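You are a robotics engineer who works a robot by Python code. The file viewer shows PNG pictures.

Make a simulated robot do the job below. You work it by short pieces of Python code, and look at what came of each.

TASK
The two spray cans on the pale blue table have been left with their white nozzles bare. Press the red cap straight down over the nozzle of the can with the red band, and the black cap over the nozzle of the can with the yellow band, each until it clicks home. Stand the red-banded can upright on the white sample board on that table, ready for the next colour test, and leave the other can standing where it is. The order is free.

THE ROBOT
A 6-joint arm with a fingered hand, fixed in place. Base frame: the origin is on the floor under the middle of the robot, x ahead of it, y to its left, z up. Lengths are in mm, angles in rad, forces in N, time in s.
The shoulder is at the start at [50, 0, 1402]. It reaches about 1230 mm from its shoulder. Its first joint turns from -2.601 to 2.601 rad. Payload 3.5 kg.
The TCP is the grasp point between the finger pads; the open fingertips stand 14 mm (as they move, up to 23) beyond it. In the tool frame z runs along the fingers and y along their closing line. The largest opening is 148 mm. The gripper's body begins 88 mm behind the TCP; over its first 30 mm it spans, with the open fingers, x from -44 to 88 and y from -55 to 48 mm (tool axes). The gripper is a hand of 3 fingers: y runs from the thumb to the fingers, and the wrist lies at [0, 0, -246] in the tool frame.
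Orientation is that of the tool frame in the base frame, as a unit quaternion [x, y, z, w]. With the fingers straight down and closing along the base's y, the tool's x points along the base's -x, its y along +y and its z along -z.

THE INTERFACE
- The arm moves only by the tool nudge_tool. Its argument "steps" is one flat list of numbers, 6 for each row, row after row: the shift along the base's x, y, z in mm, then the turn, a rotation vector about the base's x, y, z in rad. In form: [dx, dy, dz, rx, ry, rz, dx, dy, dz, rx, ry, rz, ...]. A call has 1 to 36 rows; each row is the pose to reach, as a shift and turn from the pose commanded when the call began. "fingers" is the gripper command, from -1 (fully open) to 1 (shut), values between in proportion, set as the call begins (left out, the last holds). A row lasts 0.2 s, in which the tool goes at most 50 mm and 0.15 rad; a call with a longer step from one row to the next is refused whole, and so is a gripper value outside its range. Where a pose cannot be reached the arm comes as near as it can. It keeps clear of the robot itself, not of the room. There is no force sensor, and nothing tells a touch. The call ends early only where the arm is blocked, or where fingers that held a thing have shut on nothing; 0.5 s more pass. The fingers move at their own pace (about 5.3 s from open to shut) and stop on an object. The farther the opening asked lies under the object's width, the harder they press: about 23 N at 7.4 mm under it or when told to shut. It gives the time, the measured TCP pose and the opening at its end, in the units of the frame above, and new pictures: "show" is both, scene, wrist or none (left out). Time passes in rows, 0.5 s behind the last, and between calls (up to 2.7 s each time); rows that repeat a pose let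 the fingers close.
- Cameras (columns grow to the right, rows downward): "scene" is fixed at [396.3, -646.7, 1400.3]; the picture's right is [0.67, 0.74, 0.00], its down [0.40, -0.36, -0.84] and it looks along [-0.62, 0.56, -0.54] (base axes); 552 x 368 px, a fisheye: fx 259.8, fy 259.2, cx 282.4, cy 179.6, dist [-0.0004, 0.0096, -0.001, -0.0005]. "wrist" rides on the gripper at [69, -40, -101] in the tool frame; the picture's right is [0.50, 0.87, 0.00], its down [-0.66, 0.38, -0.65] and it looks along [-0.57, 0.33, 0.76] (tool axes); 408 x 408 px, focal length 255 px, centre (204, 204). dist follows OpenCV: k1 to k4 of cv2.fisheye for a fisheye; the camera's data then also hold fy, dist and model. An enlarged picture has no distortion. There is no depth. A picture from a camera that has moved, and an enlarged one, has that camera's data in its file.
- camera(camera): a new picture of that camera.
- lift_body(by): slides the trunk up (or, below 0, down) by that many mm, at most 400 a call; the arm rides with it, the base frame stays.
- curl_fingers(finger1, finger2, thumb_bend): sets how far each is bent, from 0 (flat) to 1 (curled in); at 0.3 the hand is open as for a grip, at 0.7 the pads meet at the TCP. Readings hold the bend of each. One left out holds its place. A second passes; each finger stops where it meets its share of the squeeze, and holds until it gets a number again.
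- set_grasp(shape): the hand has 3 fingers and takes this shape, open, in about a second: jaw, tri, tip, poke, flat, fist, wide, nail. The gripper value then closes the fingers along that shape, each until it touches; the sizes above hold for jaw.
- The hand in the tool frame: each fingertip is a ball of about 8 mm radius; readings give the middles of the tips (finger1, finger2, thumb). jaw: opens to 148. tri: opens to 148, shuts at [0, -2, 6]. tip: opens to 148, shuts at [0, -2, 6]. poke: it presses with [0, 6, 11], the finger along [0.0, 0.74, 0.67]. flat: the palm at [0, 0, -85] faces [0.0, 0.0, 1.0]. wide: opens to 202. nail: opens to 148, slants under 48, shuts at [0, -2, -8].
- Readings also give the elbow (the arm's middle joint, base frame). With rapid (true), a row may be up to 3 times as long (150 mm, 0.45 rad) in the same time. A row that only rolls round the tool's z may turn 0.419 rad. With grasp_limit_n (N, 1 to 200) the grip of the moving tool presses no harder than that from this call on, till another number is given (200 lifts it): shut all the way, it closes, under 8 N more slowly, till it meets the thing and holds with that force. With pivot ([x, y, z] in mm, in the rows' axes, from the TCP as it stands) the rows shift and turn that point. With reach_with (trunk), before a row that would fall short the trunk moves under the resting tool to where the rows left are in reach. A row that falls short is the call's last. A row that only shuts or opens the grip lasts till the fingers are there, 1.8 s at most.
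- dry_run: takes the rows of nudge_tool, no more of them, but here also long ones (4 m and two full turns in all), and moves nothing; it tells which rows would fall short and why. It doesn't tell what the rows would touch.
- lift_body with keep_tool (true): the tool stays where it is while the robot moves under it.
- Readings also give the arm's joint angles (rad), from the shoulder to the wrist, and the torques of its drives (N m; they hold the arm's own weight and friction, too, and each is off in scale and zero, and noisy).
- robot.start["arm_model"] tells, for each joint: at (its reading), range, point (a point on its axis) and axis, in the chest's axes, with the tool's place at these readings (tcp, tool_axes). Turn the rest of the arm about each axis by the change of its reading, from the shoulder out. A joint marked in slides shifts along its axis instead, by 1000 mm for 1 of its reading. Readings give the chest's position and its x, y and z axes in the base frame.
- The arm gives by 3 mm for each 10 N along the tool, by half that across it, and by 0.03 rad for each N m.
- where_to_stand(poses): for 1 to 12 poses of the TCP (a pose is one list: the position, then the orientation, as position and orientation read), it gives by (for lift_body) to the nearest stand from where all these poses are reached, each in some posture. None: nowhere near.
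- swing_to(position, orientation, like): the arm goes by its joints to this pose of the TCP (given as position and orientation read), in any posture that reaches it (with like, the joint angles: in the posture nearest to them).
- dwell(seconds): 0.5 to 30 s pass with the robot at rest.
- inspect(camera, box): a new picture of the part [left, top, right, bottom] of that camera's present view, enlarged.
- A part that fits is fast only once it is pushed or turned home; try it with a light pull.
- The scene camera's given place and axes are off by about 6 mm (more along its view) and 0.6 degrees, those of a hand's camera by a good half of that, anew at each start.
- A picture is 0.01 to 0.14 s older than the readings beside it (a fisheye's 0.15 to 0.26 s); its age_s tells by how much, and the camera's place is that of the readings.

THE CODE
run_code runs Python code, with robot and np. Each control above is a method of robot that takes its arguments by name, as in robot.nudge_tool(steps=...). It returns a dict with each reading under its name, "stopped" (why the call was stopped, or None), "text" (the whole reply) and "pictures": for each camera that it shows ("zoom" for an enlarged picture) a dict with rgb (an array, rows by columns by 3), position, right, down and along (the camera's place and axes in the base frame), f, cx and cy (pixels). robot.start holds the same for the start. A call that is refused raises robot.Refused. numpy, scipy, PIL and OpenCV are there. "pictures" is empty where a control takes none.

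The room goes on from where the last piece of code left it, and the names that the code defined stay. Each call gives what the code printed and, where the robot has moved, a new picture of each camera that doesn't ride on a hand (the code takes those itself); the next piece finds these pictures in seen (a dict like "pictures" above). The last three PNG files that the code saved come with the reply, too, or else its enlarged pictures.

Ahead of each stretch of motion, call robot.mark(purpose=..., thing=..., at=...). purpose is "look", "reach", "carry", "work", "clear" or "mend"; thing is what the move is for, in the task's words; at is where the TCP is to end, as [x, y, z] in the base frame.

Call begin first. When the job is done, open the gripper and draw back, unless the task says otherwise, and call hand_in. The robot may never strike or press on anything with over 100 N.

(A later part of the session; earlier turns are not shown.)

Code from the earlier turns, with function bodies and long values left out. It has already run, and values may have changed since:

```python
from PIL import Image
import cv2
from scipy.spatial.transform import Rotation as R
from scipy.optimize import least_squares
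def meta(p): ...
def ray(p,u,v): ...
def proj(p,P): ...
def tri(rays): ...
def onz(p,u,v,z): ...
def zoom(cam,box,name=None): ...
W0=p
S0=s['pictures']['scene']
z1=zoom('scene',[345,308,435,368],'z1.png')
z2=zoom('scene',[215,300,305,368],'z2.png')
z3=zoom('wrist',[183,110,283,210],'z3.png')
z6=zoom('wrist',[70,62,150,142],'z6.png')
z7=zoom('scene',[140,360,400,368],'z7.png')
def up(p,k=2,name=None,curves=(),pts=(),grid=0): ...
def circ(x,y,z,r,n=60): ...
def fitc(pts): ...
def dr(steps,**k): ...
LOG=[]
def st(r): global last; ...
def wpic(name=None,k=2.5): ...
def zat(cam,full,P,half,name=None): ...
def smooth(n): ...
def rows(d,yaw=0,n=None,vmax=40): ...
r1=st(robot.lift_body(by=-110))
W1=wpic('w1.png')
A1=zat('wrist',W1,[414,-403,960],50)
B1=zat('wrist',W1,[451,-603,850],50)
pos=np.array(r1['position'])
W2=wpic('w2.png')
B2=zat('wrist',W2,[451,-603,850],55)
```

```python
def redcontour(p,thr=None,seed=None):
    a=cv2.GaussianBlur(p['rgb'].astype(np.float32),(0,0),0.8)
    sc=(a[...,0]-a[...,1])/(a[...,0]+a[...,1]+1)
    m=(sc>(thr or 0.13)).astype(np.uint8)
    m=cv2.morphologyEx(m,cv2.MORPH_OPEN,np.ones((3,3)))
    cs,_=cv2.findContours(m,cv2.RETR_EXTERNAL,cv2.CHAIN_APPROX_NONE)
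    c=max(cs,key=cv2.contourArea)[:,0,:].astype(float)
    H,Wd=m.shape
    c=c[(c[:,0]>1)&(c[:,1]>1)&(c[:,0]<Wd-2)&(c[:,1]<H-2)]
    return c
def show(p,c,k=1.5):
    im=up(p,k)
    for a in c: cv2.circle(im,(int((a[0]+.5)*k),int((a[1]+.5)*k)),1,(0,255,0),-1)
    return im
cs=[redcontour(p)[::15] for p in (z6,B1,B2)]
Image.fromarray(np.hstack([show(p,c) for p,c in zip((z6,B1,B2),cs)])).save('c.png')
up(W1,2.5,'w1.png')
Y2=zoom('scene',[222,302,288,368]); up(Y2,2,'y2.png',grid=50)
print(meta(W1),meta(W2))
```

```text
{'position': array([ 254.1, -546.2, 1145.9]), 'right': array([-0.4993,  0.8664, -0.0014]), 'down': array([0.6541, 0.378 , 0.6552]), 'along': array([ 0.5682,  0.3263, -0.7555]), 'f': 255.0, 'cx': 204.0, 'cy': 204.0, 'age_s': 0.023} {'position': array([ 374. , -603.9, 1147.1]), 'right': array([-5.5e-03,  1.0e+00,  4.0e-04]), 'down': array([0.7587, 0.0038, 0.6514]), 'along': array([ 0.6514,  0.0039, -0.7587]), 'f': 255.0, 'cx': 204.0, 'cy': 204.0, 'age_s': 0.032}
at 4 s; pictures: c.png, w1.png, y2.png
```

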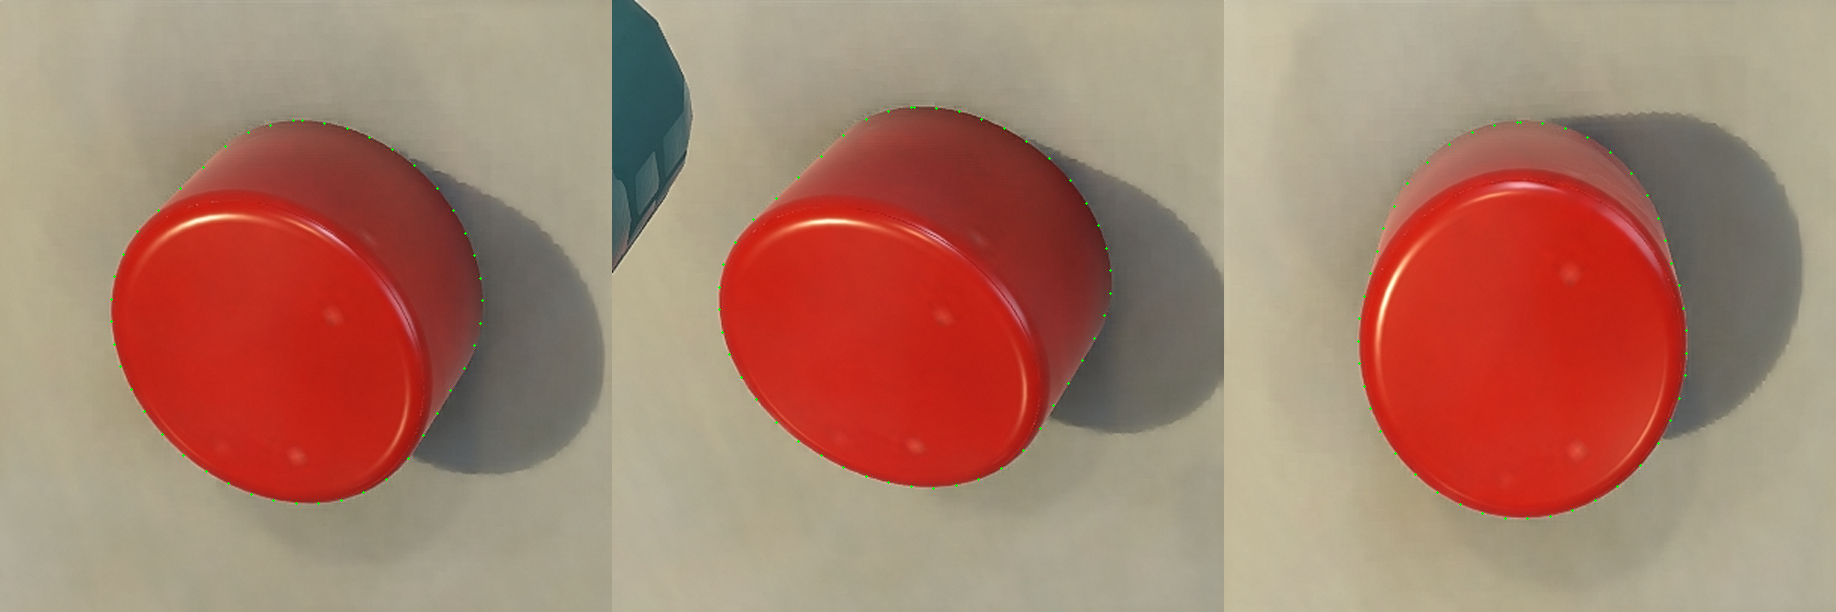

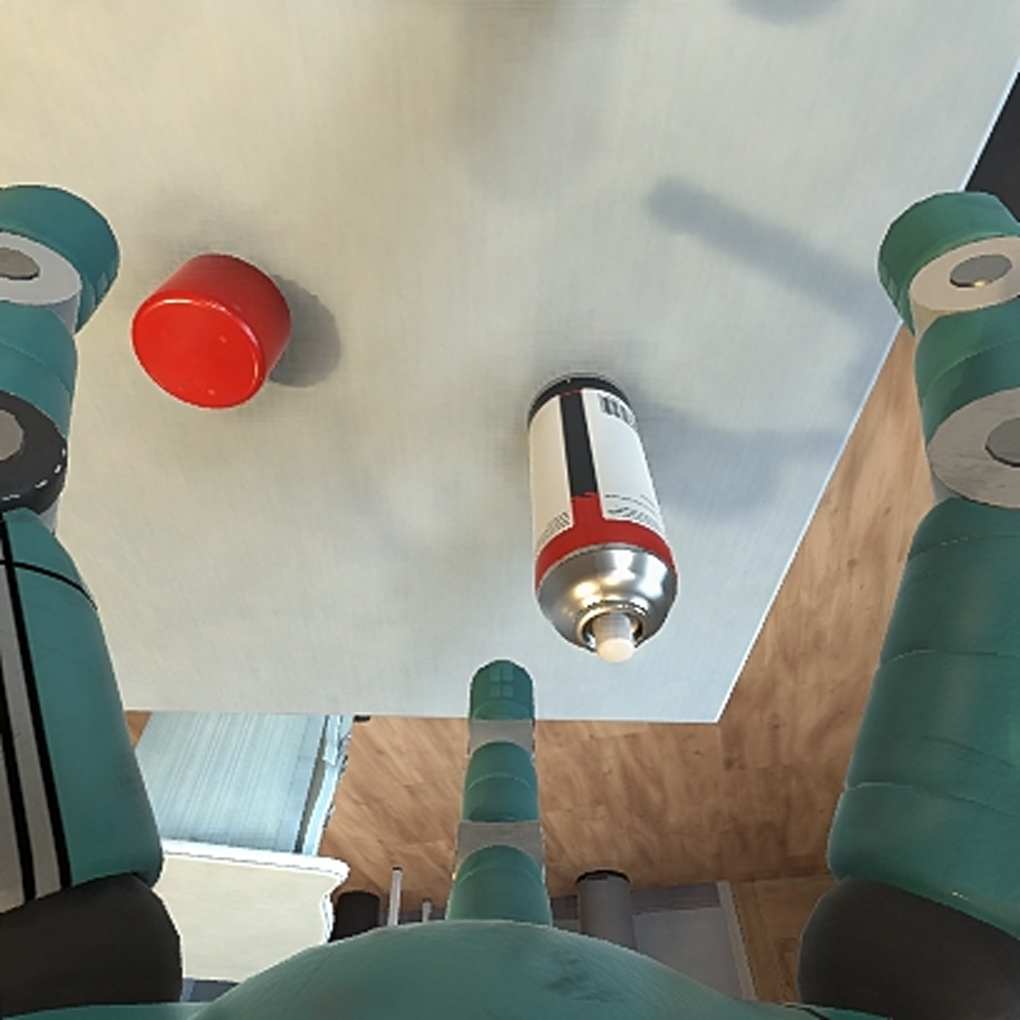

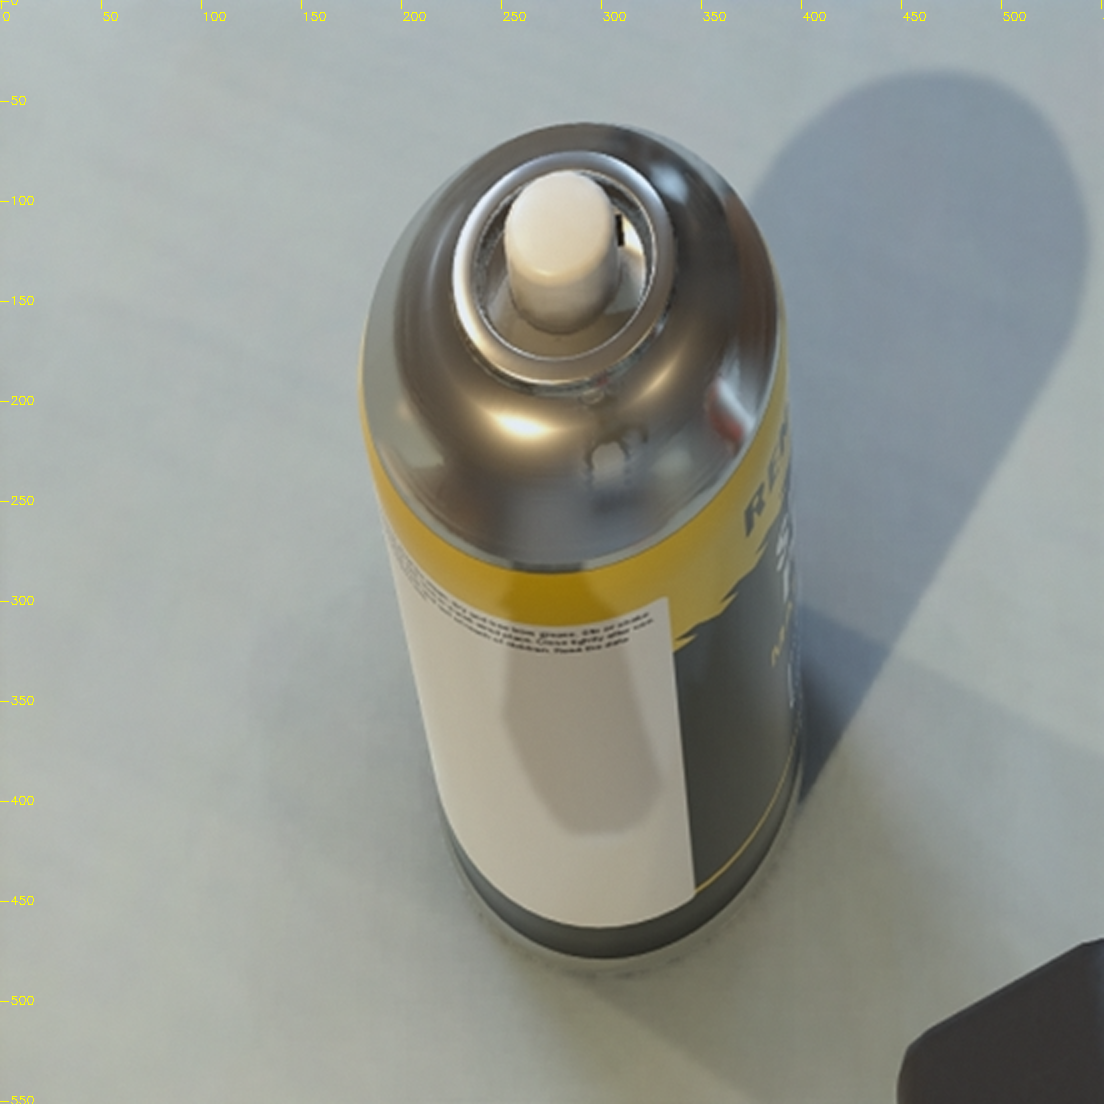

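```python
def axes(p): return np.stack([p['right'],p['down'],p['along']],1)
def corr(p,m,n=np.zeros(6)):
    A=axes(p); U,_,Vt=np.linalg.svd(A); A=U@Vt
    q=dict(p); A2=R.from_rotvec(n[3:]).as_matrix()@A@R.from_rotvec(m[3:]).as_matrix()
    q['position']=np.array(p['position'])+A@m[:3]+n[:3]; q['right'],q['down'],q['along']=A2.T
    return q
def rays(p,uv):
    uv=np.array(uv,float).reshape(-1,2)
    if p.get('model')=='fisheye': return np.array(p['position']),np.array([ray(p,*a)[1] for a in uv])
    d=np.c_[(uv[:,0]-p['cx'])/p['f'],(uv[:,1]-p['cy'])/p['f'],np.ones(len(uv))]@axes(p).T
    return np.array(p['position']),d/np.linalg.norm(d,axis=1)[:,None]
def res_circle(p,uv,x,y,z,r):
    o,d=rays(p,uv); P=o+d*((z-o[2])/d[:,2])[:,None]
    return np.hypot(P[:,0]-x,P[:,1]-y)-r
def res_prof(p,uv,x,y,zs,rs):
    o,d=rays(p,uv); t=(zs[None,:]-o[2])/d[:,2:3]
    return (np.hypot(o[0]+d[:,0:1]*t-x,o[1]+d[:,1:2]*t-y)-rs[None,:]).min(1)
def res_pt(p,uv,P):
    o,d=rays(p,uv); return np.cross(np.array(P)-o,d[0])
def capprof(z0,h,r,e=3.0,taper=0):
    a=np.linspace(0,np.pi/2,10)
    return np.r_[np.linspace(z0,z0+h-e,40),z0+h-e+e*np.sin(a)],np.r_[np.linspace(r,r-taper,40),r-taper-e+e*np.cos(a)]
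def px(l,k): return (np.array(l,float)+.5)/k-.5
OBS=[]  # (cam, stopname, pic, fn(p,G), sigma)
G0=dict(zt=822,cx=452,cy=-604,ch=47,cr=30.5,rx=414,ry=-403,zs=960,r=30.3,zn=992,yx=210,yy=-548,tx=627,ty=-104,rb=30.5)
for nm,p_,c in zip(('0','1','2'),(z6,B1,B2),cs):
    OBS.append(('w',nm,p_,lambda p,G,c=c:res_prof(p,c,G['cx'],G['cy'],*capprof(G['zt'],G['ch'],G['cr']-.12)),0.2))
def addcan(cam,nm,p_,k,seam=None,noz=None,base=None,side=None,sg=0.3):
    X,Y=(k+'x',k+'y')
    if seam is not None: OBS.append((cam,nm,p_,lambda p,G:res_circle(p,seam,G[X],G[Y],G['zs'],G['r']),sg))
    if noz is not None: OBS.append((cam,nm,p_,lambda p,G:res_pt(p,noz,[G[X],G[Y],G['zn']]),0.6))
    if base is not None: OBS.append((cam,nm,p_,lambda p,G:res_circle(p,base,G[X],G[Y],G['zt'],G['rb']),0.8))
    if side is not None: OBS.append((cam,nm,p_,lambda p,G:res_prof(p,side,G[X],G[Y],np.linspace(G['zt'],G['zs'],140),np.full(140,G['r'])),sg))
addcan('w','1',A1,'r',seam=px([(216,500),(240,440),(300,375),(400,325),(520,307),(640,325),(730,378),(775,440)],2.5),noz=px([(531,748)],2.5),side=px([(186,10),(195,250),(203,430),(668,5),(725,215),(765,380)],2.5))
addcan('w','0',z3,'r',seam=[(122,285),(135,248),(165,221),(208,210),(255,220),(285,248)],noz=[(216,342)],base=[(108,100),(116,72),(140,48),(178,36),(215,42),(240,65)],sg=.6)
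addcan('w','2',W2,'r',base=px([(887,125),(897,78),(930,35),(975,10),(897,165)],2.5))
addcan('w','1',W1,'r',base=px([(528,410),(545,385),(580,372),(612,381)],2.5))
addcan('s','s',z1,'r',seam=[(172,225),(175,270),(200,320),(245,360),(295,374),(330,358)],noz=[(279,232)],base=[(94,368),(97,405),(112,442),(140,474),(175,492),(205,493)],sg=.5)
addcan('s','s',Y2,'y',seam=px([(366,410),(390,475),(440,535),(500,567),(560,573),(630,557),(700,512),(750,450),(778,380)],2),noz=px([(558,221)],2),base=px([(455,870),(500,935),(560,968),(620,972),(700,940),(770,865),(798,790)],2),side=px([(385,540),(410,670),(435,790),(791,420),(796,600),(800,740)],2))
addcan('s','s',z2,'y',noz=[(251,125)])
OBS.append(('w','0',W0,lambda p,G:res_pt(p,px([(693,632)],2.5),[G['tx'],G['ty'],G['zt']]),2))
OBS.append(('w','1',W1,lambda p,G:res_pt(p,px([(718,722)],2.5),[G['tx'],G['ty'],G['zt']]),2))
OBS.append(('s','s',S0,lambda p,G:res_pt(p,px([(1226,802)],2.5),[G['tx'],G['ty'],G['zt']]),3))
PRI=[]
def bundle():
    global G,MW,MS,NZ
    keys=list(G0); stops=sorted({o[1] for o in OBS if o[0]=='w'})
    def unp(x):
        G=dict(zip(keys,x[:len(keys)])); x=x[len(keys):]
        sc=np.array([1,1,1,.001,.001,.001])
        return G,x[:6]*sc,x[6:12]*sc,{s_:x[12+6*i:18+6*i]*sc for i,s_ in enumerate(stops)}
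    def f(x):
        G,mw,ms,nz=unp(x); out=[mw/np.array([2,2,3,.004,.004,.004]),ms/np.array([3.5,3.5,6,.007,.007,.007])]
        out+=[n/np.array([.6,.6,.6,.0015,.0015,.0015]) for n in nz.values()]
        for cam,nm,p,fn,sg in OBS:
            q=corr(p,mw,nz[nm]) if cam=='w' else (corr(p,mw) if cam=='t' else corr(p,ms))
            out.append(np.ravel(fn(q,G))/sg)
        out+=[np.ravel(fn(G)) for fn in PRI]
        return np.concatenate(out)
    x0=np.r_[[G0[k] for k in keys],np.zeros(12+6*len(stops))]
    so=least_squares(f,x0,loss='soft_l1',f_scale=2)
    G,MW,MS,NZ=unp(so.x); sd=np.sqrt(np.diag(np.linalg.pinv(so.jac.T@so.jac)))
    print({k:(round(float(G[k]),1),round(float(s_),1)) for k,s_ in zip(keys,sd)})
    print('MW',np.round(MW,4),np.round(sd[len(keys):len(keys)+6],1),'MS',np.round(MS,4),'rms',np.sqrt(np.mean(so.fun**2)))
    print({k:np.round(v,4) for k,v in NZ.items()})
    G0.update(G)
np.set_printoptions(suppress=True,linewidth=200)
bundle()
q=corr(z7,MS)
print('black',fitc([onz(q,u/2,v/2,G['zt']+G['ch']-2.5) for u,v in [(152,1020),(170,935),(215,862),(275,834),(315,862),(331,930),(315,1010),(280,1075),(165,1090)]]))
print('red',fitc([onz(q,u/2,v/2,G['zt']+G['ch']-2.5) for u,v in [(732,1100),(740,1030),(765,985),(805,966),(850,988),(885,1035),(905,1100)]]))
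```

```text
{'zt': (808.5, 3.7), 'cx': (458.2, 2.1), 'cy': (-603.5, 1.7), 'ch': (50.4, 0.4), 'cr': (32.1, 0.2), 'rx': (419.0, 2.2), 'ry': (-398.3, 2.4), 'zs': (953.9, 3.0), 'r': (31.8, 0.2), 'zn': (984.9, 2.9), 'yx': (210.6, 2.0), 'yy': (-547.8, 2.2), 'tx': (641.2, 4.2), 'ty': (-85.4, 4.8), 'rb': (32.6, 0.5)}
MW [ 1.3021  1.1904  0.192   0.0014  0.0014 -0.0006] [1.6 1.7 2.3 1.9 2.6 2.9] MS [-3.4008  3.9223 -4.9623  0.0034  0.0056 -0.0072] rms 0.7702522745041818
{'0': array([ 0.612 , -0.175 , -0.488 ,  0.0002, -0.0015,  0.0006]), '1': array([-0.6295,  0.3721,  0.0189,  0.0004,  0.0019, -0.0002]), '2': array([ 0.0034, -0.0533,  0.5408, -0.0006,  0.0002, -0.0002])}
black [ 290.05 -742.14   31.68    0.36]
red [ 457.88 -603.14   31.38    0.29]
at 4 s; pictures: none, as the robot has not moved
```

```python
robot.mark(purpose='reach',thing='red cap',at=[457,-603,845])
r3=st(robot.lift_body(by=-201))
W3=wpic()
print(meta(W3))
up(corr(W3,MW),2.5,'w3.png',curves=[circ(G['cx'],G['cy'],G['zt'],G['cr']),circ(G['cx'],G['cy'],G['zt']+G['ch']-3,G['cr'])],grid=50)
```

```text
{'clock': 6.4, 'position': [452.5, -601.5, 845.5], 'orientation': [0.255, 0.967, 0.0, -0.002], 'grip_width': 106.5, 'bend': [0.41, 0.41, 0.41], 'fingertips': [[52.9, 31.1, 6.2], [-52.6, 30.8, 6.0], [-0.2, -62.5, 6.2]], 'joint angles': [0.979, 0.0, 0.143, 0.143, -0.002, -1.573, -2.035], 'joint torques': [-0.58, -0.02, 0.2, 0.2, -0.15, -0.01, 0.01], 'chest position': [-1.2, 1.0, 1090.3], 'stopped': None}
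{'position': array([ 375.1, -603.6,  945.9]), 'right': array([-0.0066,  1.    , -0.0009]), 'down': array([0.7591, 0.0056, 0.6509]), 'along': array([ 0.6509,  0.0037, -0.7591]), 'f': 255.0, 'cx': 204.0, 'cy': 204.0, 'age_s': 0.018}
at 6 s; pictures: scene, w3.png
```

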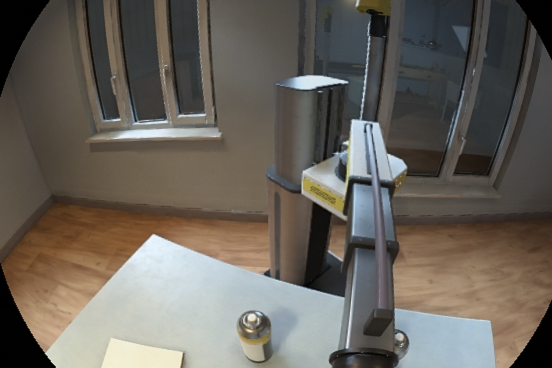

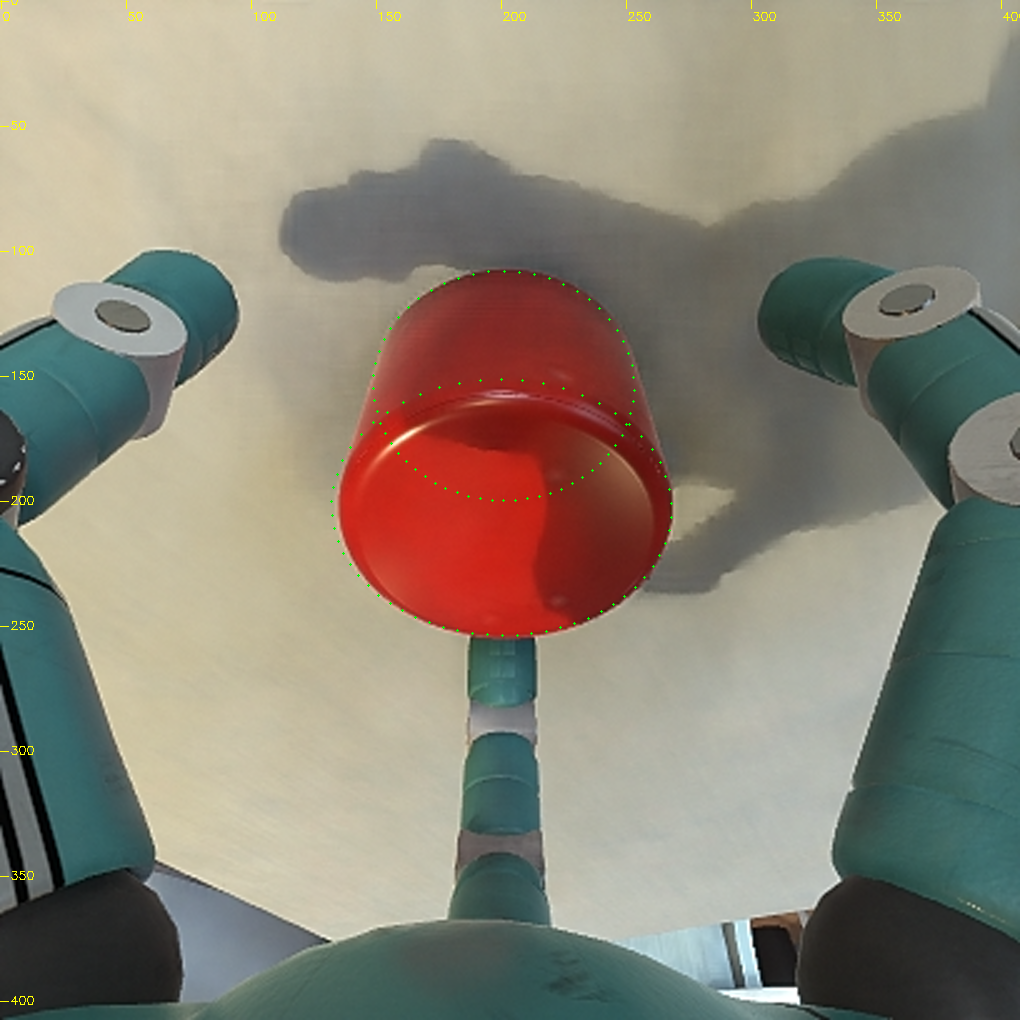

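```python
B3=zoom('wrist',[112,92,292,272])
c3=redcontour(B3)[::15]
G0.update(tp=0.5,e=3)
OBS=OBS[3:]
for nm,p_,c in zip(('0','1','2','3'),(z6,B1,B2,B3),cs+[c3]):
    OBS.append(('w',nm,p_,lambda p,G,c=c:res_prof(p,c,G['cx'],G['cy'],*capprof(G['zt'],G['ch'],G['cr']-.12,G['e'],G['tp'])),0.2))
bundle()
Image.fromarray(show(B3,c3,2.5)).save('b3.png')
def tcp_from_cam(p):
    # tool pose implied by the picture's camera data
    A=axes(p); At=np.array([[.5,.866,0],[-.6562,.378,-.6531],[-.5662,.3254,.7573]]).T
    Rt=A@np.linalg.inv(At); return np.array(p['position'])-Rt@np.array([69,-40,-101.]),Rt
for p_ in (W0,W1,W2,W3): print(np.round(tcp_from_cam(p_)[0],1), np.round(tcp_from_cam(p_)[1][:,2],4))
print(robot.camera(camera='wrist').keys())
```

```text
{'zt': (806.7, 2.6), 'cx': (459.7, 1.5), 'cy': (-602.8, 1.5), 'ch': (52.7, 0.5), 'cr': (32.4, 0.1), 'rx': (420.1, 1.9), 'ry': (-397.0, 1.8), 'zs': (952.9, 2.6), 'r': (31.9, 0.2), 'zn': (983.9, 2.6), 'yx': (211.0, 2.0), 'yy': (-546.9, 2.0), 'tx': (643.0, 3.5), 'ty': (-82.8, 3.4), 'rb': (32.7, 0.4), 'tp': (0.2, 0.1), 'e': (6.2, 0.6)}
MW [ 1.4738  1.7478  1.2926  0.0018  0.002  -0.0007] [1.4 1.8 2.2 1.8 2.6 2.8] MS [-2.4077  3.7103 -5.4009  0.0032  0.0058 -0.0072] rms 0.6783820413481683
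{'0': array([ 0.586 , -0.1297, -0.3017,  0.0002, -0.0016,  0.0006]), '1': array([-0.7465,  0.4695,  0.1334,  0.0002,  0.002 , -0.0001]), '2': array([ 0.1863,  0.1517,  0.0529, -0.0002,  0.0004, -0.0001]), '3': array([-0.1018, -0.3619,  0.1631, -0.0001, -0.0002, -0.0002])}
[ 321.6 -505.2 1155.7] [ 0.  0. -1.]
[ 323.4 -506.1 1045.1] [ 0.0029  0.0007 -1.    ]
[ 453.5 -603.1 1045.9] [-0.0022  0.001  -0.9999]
[ 454.6 -602.9  844.7] [-0.0028 -0.0004 -0.9999]
dict_keys(['stopped', 'text', 'taken', 'pictures'])
at 6 s; pictures: b3.png
```

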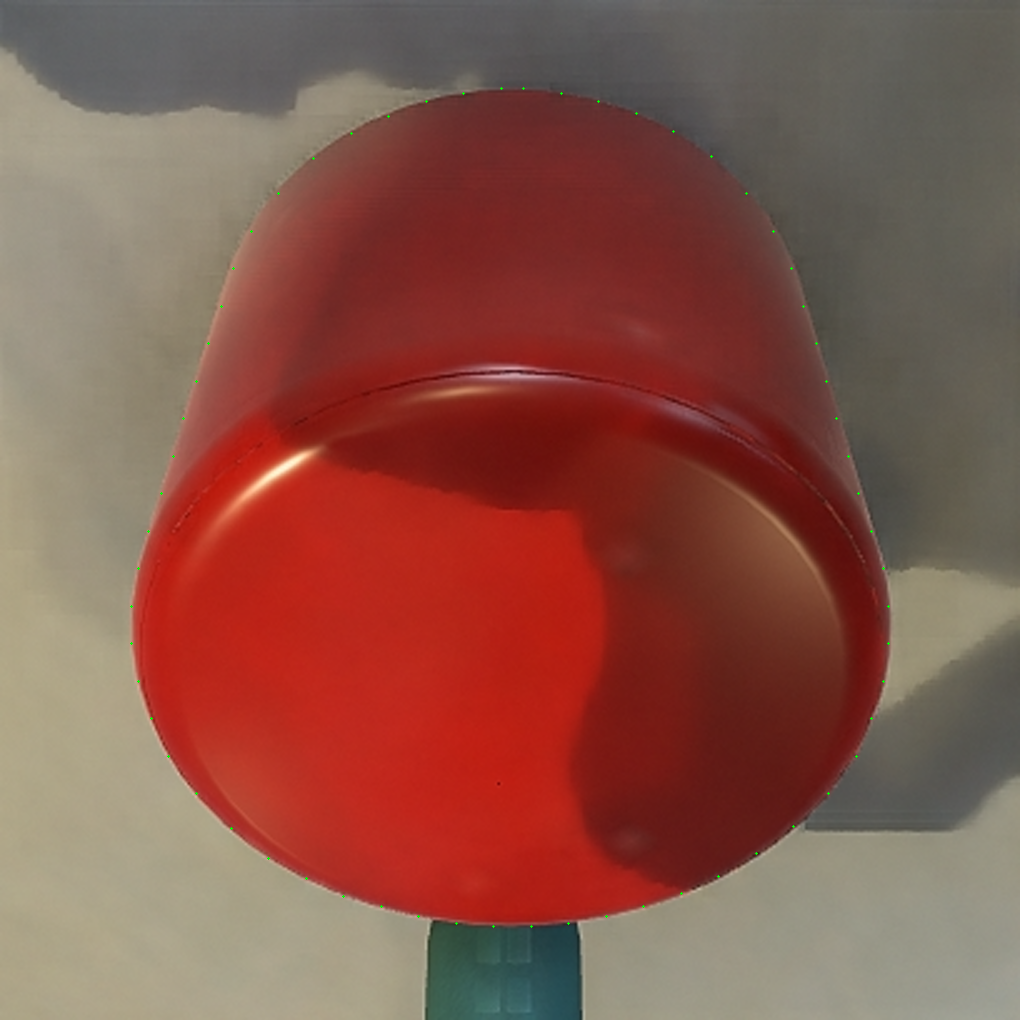

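```python
robot.mark(purpose='reach',thing='red cap',at=[459,-603,845])
r4=st(robot.nudge_tool(steps=[3,-.2,0,0,0,0]+[5.3,-.3,0,0,0,0]*7,fingers=1))
W4=wpic('w4.png'); B4=zoom('wrist',[112,85,292,265])
print(tcp_from_cam(W4))
```

```text
{'clock': 8.5, 'position': [458.2, -602.5, 844.3], 'orientation': [0.255, 0.967, 0.0, -0.002], 'grip_width': 63.2, 'bend': [0.53, 0.52, 0.54], 'fingertips': [[35.0, 20.0, 6.4], [-34.9, 20.9, 6.3], [-0.2, -38.8, 6.3]], 'joint angles': [0.974, 0.0, 0.145, 0.145, -0.003, -1.573, -2.028], 'joint torques': [-0.03, -0.04, 0.04, 0.06, -0.01, -0.02, 0.0], 'chest position': [-1.2, 1.0, 1090.2], 'stopped': None}
(array([ 459.48079529, -602.2875801 ,  844.08069287]), array([[-0.86954454,  0.49396336, -0.00273576],
       [ 0.49274741,  0.87023821,  0.00200458],
       [ 0.00314353, -0.00008287, -0.99999098]]))
at 8 s; pictures: scene, w4.png
```

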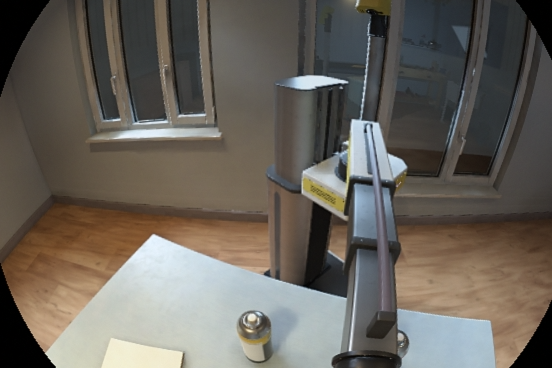

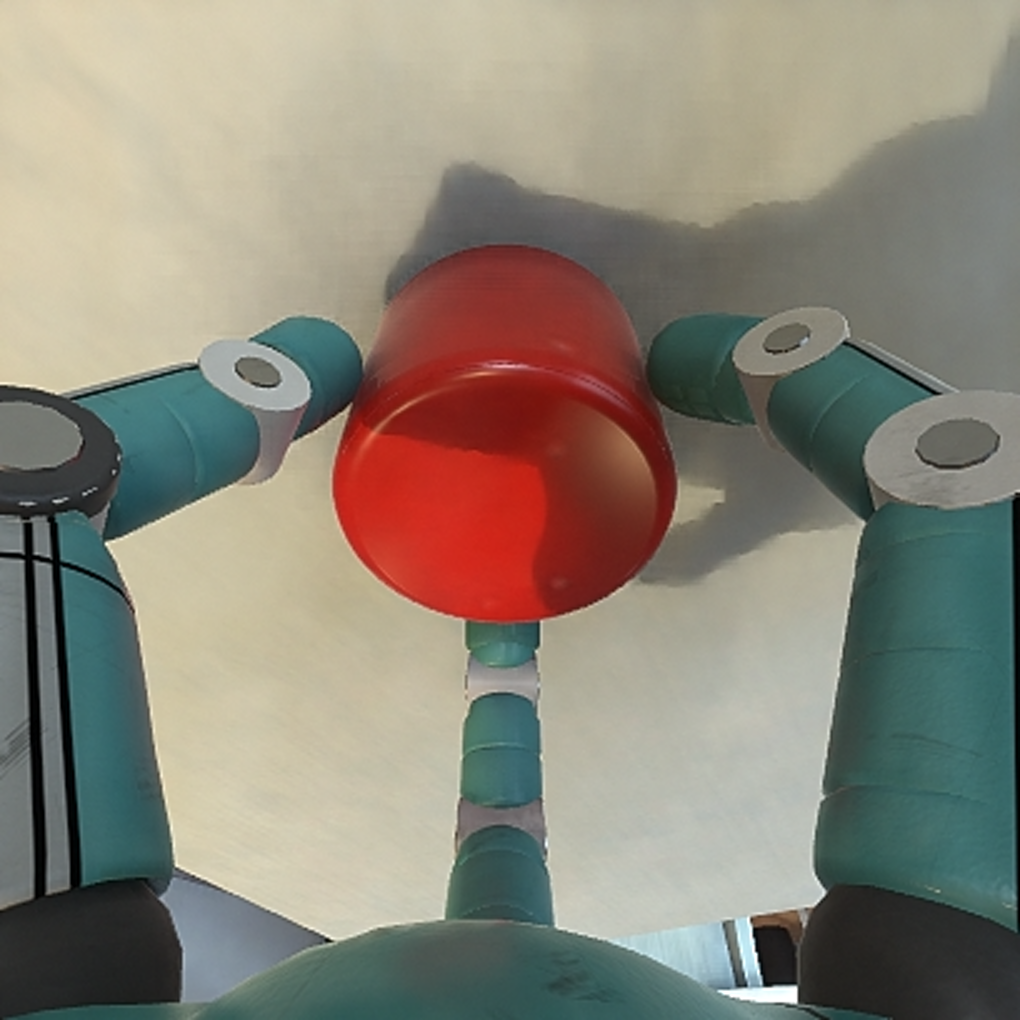

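```python
robot.mark(purpose='carry',thing='red cap',at=[420,-397,1040])
r5=st(robot.lift_body(by=196))
W5=wpic(); B5=zoom('wrist',[112,85,292,265])
t5=(tcp_from_cam(W5)[0]+np.array(r5['position']))/2
print(tcp_from_cam(W5)[0])
assert 60<r5['grip_width']<66
r6=st(robot.nudge_tool(steps=rows(np.array([G['rx']-G['cx']+0.5,G['ry']-G['cy']]))))
W6=wpic(); B6=zoom('wrist',[112,85,292,265]); A6=zoom('wrist',[132,20,272,160])
print(tcp_from_cam(W6)[0])
up(W6,2.5,'w6.png')
up(corr(A6,MW),2.5,'a6.png',curves=[circ(G['rx'],G['ry'],G['zs'],G['r']),circ(G['rx'],G['ry'],G['zt'],G['rb'])],grid=50)
S6=zoom('scene',[350,290,440,368]); up(corr(S6,MS),2,'s6.png',curves=[circ(G['rx'],G['ry'],G['zs'],G['r'])])
```

```text
{'clock': 11.2, 'position': [459.8, -603.1, 1040.9], 'orientation': [0.255, 0.967, -0.001, -0.001], 'grip_width': 59.4, 'bend': [0.54, 0.53, 0.55], 'fingertips': [[33.5, 18.6, 4.5], [-34.2, 20.0, 4.9], [0.3, -32.8, 4.9]], 'joint angles': [0.974, 0.0, 0.145, 0.145, -0.002, -1.573, -2.028], 'joint torques': [0.03, -0.04, -0.13, -0.02, -0.03, -0.01, 0.0], 'chest position': [0.5, 0.7, 1286.5], 'stopped': None}
[ 459.66118426 -602.48314096 1040.65361318]
Traceback (most recent call last):
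  File "code14", line 7, in <module>
    assert 60<r5['grip_width']<66
           ^^^^^^^^^^^^^^^^^^^^^^
AssertionError
at 11 s; pictures: scene, 049_zoom.png
```

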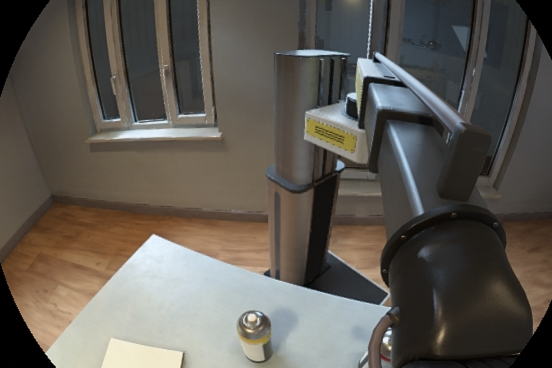

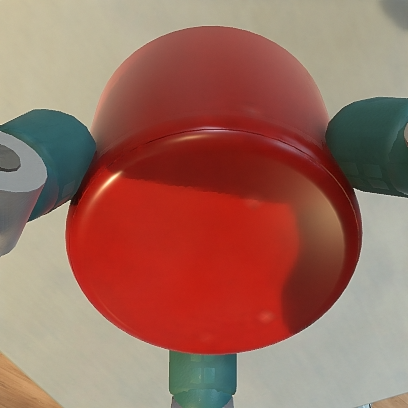

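```python
def fitcap(p,c,x0,fixtilt=False):
    # cap: bottom centre xyz + tilt (rx, ry) in the base frame
    def f(x):
        Rm=R.from_rotvec([x[3]*.01,x[4]*.01,0]).as_matrix()
        q=dict(p); q['position']=Rm.T@(np.array(p['position'])-x[:3])
        for k in ('right','down','along'): q[k]=Rm.T@p[k]
        r=res_prof(q,c,0,0,*capprof(0,G['ch'],G['cr']-.12,G['e'],G['tp']))/0.15
        return np.r_[r,x[3:]/(0.01 if fixtilt else 20)]
    so=least_squares(f,np.r_[x0,0,0],loss='soft_l1',f_scale=1)
    sd=np.sqrt(np.diag(np.linalg.pinv(so.jac.T@so.jac)))
    print('cap bottom',np.round(so.x[:3],1),'tilt rx,ry (deg)',np.round(so.x[3:]*.573,1),'sd',np.round(sd,2),'rms',np.round(np.sqrt(np.mean(so.fun**2)),2))
    return so.x
for p_,x0 in ((B3,[459,-603,807]),(B4,[459,-603,807]),(B5,[459,-603,1003])):
    c=redcontour(p_)[::5]
    x=fitcap(corr(p_,MW),c,x0); print('   rel tcp',np.round(x[:3]-tcp_from_cam(p_)[0],1))
    x=fitcap(corr(p_,MW),c,x0,True)
Image.fromarray(np.hstack([show(p_,redcontour(p_)[::10],2) for p_ in (B4,B5)])).save('c.png')
up(W5,2.5,'w5.png');
```

```text
cap bottom [ 459.8 -602.4  806.5] tilt rx,ry (deg) [-0.1  0.2] sd [0.05 0.04 0.04 0.12 0.26] rms 0.69
   rel tcp [  5.2   0.4 -38.2]
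cap bottom [ 459.8 -602.4  806.5] tilt rx,ry (deg) [-0.  0.] sd [0.03 0.02 0.04 0.01 0.01] rms 0.71
cap bottom [ 459.3 -601.9  805.9] tilt rx,ry (deg) [0.3 0.4] sd [0.05 0.05 0.04 0.15 0.28] rms 3.98
   rel tcp [ -0.1   0.4 -38.2]
cap bottom [ 459.4 -602.   806. ] tilt rx,ry (deg) [0. 0.] sd [0.03 0.02 0.04 0.01 0.01] rms 3.98
cap bottom [ 461.  -600.5  995.5] tilt rx,ry (deg) [-0.6  1.4] sd [0.05 0.04 0.05 0.14 0.35] rms 4.08
   rel tcp [  1.4   2.  -45.1]
cap bottom [ 461.2 -600.2  995.7] tilt rx,ry (deg) [-0.  0.] sd [0.04 0.02 0.04 0.01 0.01] rms 4.44
at 11 s; pictures: c.png, w5.png
```

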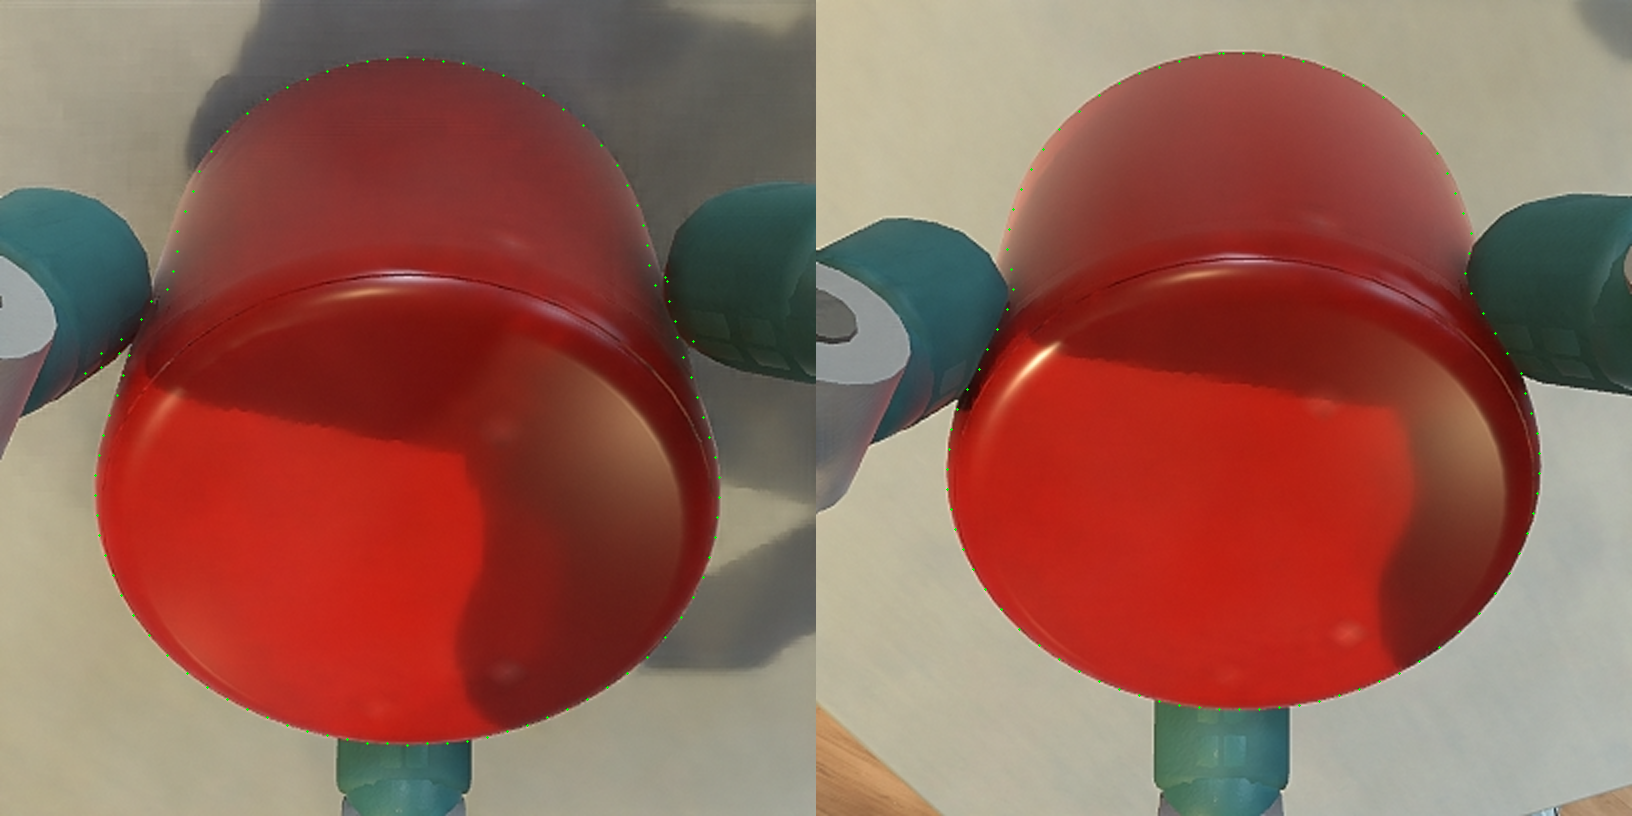

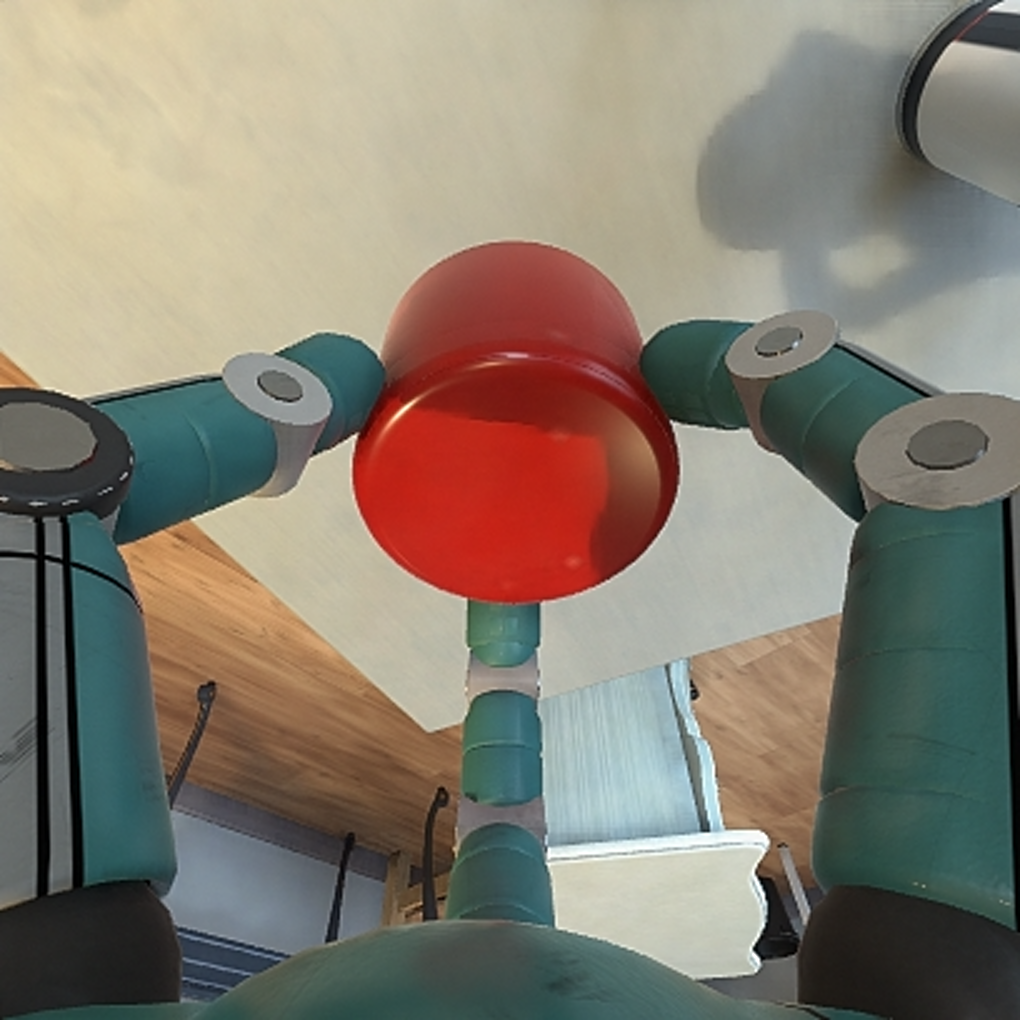

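```python
def redcontour(p,thr=0.13):
    a=cv2.GaussianBlur(p['rgb'].astype(np.float32),(0,0),0.8)
    sc=(a[...,0]-a[...,1])/(a[...,0]+a[...,1]+1)
    m=(sc>thr).astype(np.uint8)
    m=cv2.morphologyEx(m,cv2.MORPH_OPEN,np.ones((3,3)))
    cs,_=cv2.findContours(m,cv2.RETR_EXTERNAL,cv2.CHAIN_APPROX_NONE)
    c=max(cs,key=cv2.contourArea); hull=cv2.convexHull(c); c=c[:,0,:].astype(float)
    keep=np.array([abs(cv2.pointPolygonTest(hull,(float(u),float(v)),True))<1.0 for u,v in c])
    H,Wd=m.shape
    return c[keep&(c[:,0]>1)&(c[:,1]>1)&(c[:,0]<Wd-2)&(c[:,1]<H-2)]
B5b=zoom('wrist',[112,85,292,265])
for p_ in (B4,B5,B5b):
    x=fitcap(corr(p_,MW),redcontour(p_)[::3],tcp_from_cam(p_)[0]-[0,0,42]); print('   rel tcp',np.round(x[:3]-tcp_from_cam(p_)[0],1))
print(robot.camera(camera='wrist')['taken'], meta(B5),meta(B5b))
```

```text
cap bottom [ 459.3 -602.   806. ] tilt rx,ry (deg) [0.  0.4] sd [0.04 0.04 0.04 0.14 0.38] rms 2.27
   rel tcp [ -0.2   0.3 -38.1]
cap bottom [ 461.  -600.5  995.7] tilt rx,ry (deg) [-0.5  0.8] sd [0.03 0.03 0.04 0.1  0.24] rms 0.63
   rel tcp [  1.4   2.  -45. ]
cap bottom [ 461.  -600.5  995.7] tilt rx,ry (deg) [-0.5  0.8] sd [0.03 0.03 0.04 0.1  0.24] rms 0.63
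   rel tcp [  1.4   2.  -45. ]
 {'position': array([ 380.1, -603.4, 1141.8]), 'right': array([-0.0073,  1.    ,  0.0004]), 'down': array([0.7585, 0.0053, 0.6517]), 'along': array([ 0.6516,  0.005 , -0.7585]), 'f': 578.0, 'cx': 208.5, 'cy': 269.7, 'age_s': 0.013} {'position': array([ 380.1, -603.4, 1141.8]), 'right': array([-0.0073,  1.    ,  0.0004]), 'down': array([0.7585, 0.0053, 0.6517]), 'along': array([ 0.6516,  0.005 , -0.7585]), 'f': 578.0, 'cx': 208.5, 'cy': 269.7, 'age_s': 0.013}
at 11 s; pictures: 051_zoom.png
```

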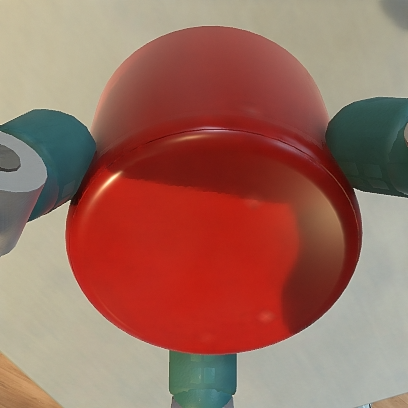

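```python
robot.mark(purpose='carry',thing='red cap',at=[419,-399,1040])
r6=st(robot.nudge_tool(steps=rows(np.array([G['rx']-461.0,G['ry']+600.5]))))
W6=wpic(); B6=zoom('wrist',[112,85,292,265]); A6=zoom('wrist',[132,20,272,160])
print(tcp_from_cam(W6)[0])
x6=fitcap(corr(B6,MW),redcontour(B6)[::3],tcp_from_cam(B6)[0]-[0,0,42]); print('   rel tcp',np.round(x6[:3]-tcp_from_cam(B6)[0],1))
up(W6,2.5,'w6.png')
up(corr(A6,MW),2.5,'a6.png',curves=[circ(G['rx'],G['ry'],G['zs'],G['r']),circ(G['rx'],G['ry'],G['zt'],G['rb'])],grid=50)
S6=zoom('scene',[350,290,440,368]); up(corr(S6,MS),2,'s6.png',curves=[circ(G['rx'],G['ry'],G['zs'],G['r']),circ(*x6[:3],G['cr'])],grid=50);
```

```text
{'clock': 13.1, 'position': [418.2, -399.0, 1040.6], 'orientation': [0.256, 0.967, -0.002, -0.001], 'grip_width': 58.9, 'bend': [0.54, 0.53, 0.55], 'fingertips': [[33.4, 20.0, 5.1], [-34.5, 20.7, 4.9], [0.3, -32.8, 4.9]], 'joint angles': [0.826, 0.0, 0.052, 0.052, -0.003, -1.573, -1.88], 'joint torques': [0.49, -0.03, -0.13, -0.02, 0.08, -0.13, -0.07], 'chest position': [0.5, 0.9, 1286.4], 'stopped': None}
[ 418.22070419 -399.1138585  1040.65824179]
cap bottom [ 419.8 -396.7  995.4] tilt rx,ry (deg) [-0.4  1. ] sd [0.04 0.04 0.04 0.12 0.25] rms 0.96
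   rel tcp [  1.6   2.4 -45.2]
at 13 s; pictures: scene, w6.png, a6.png, s6.png
```

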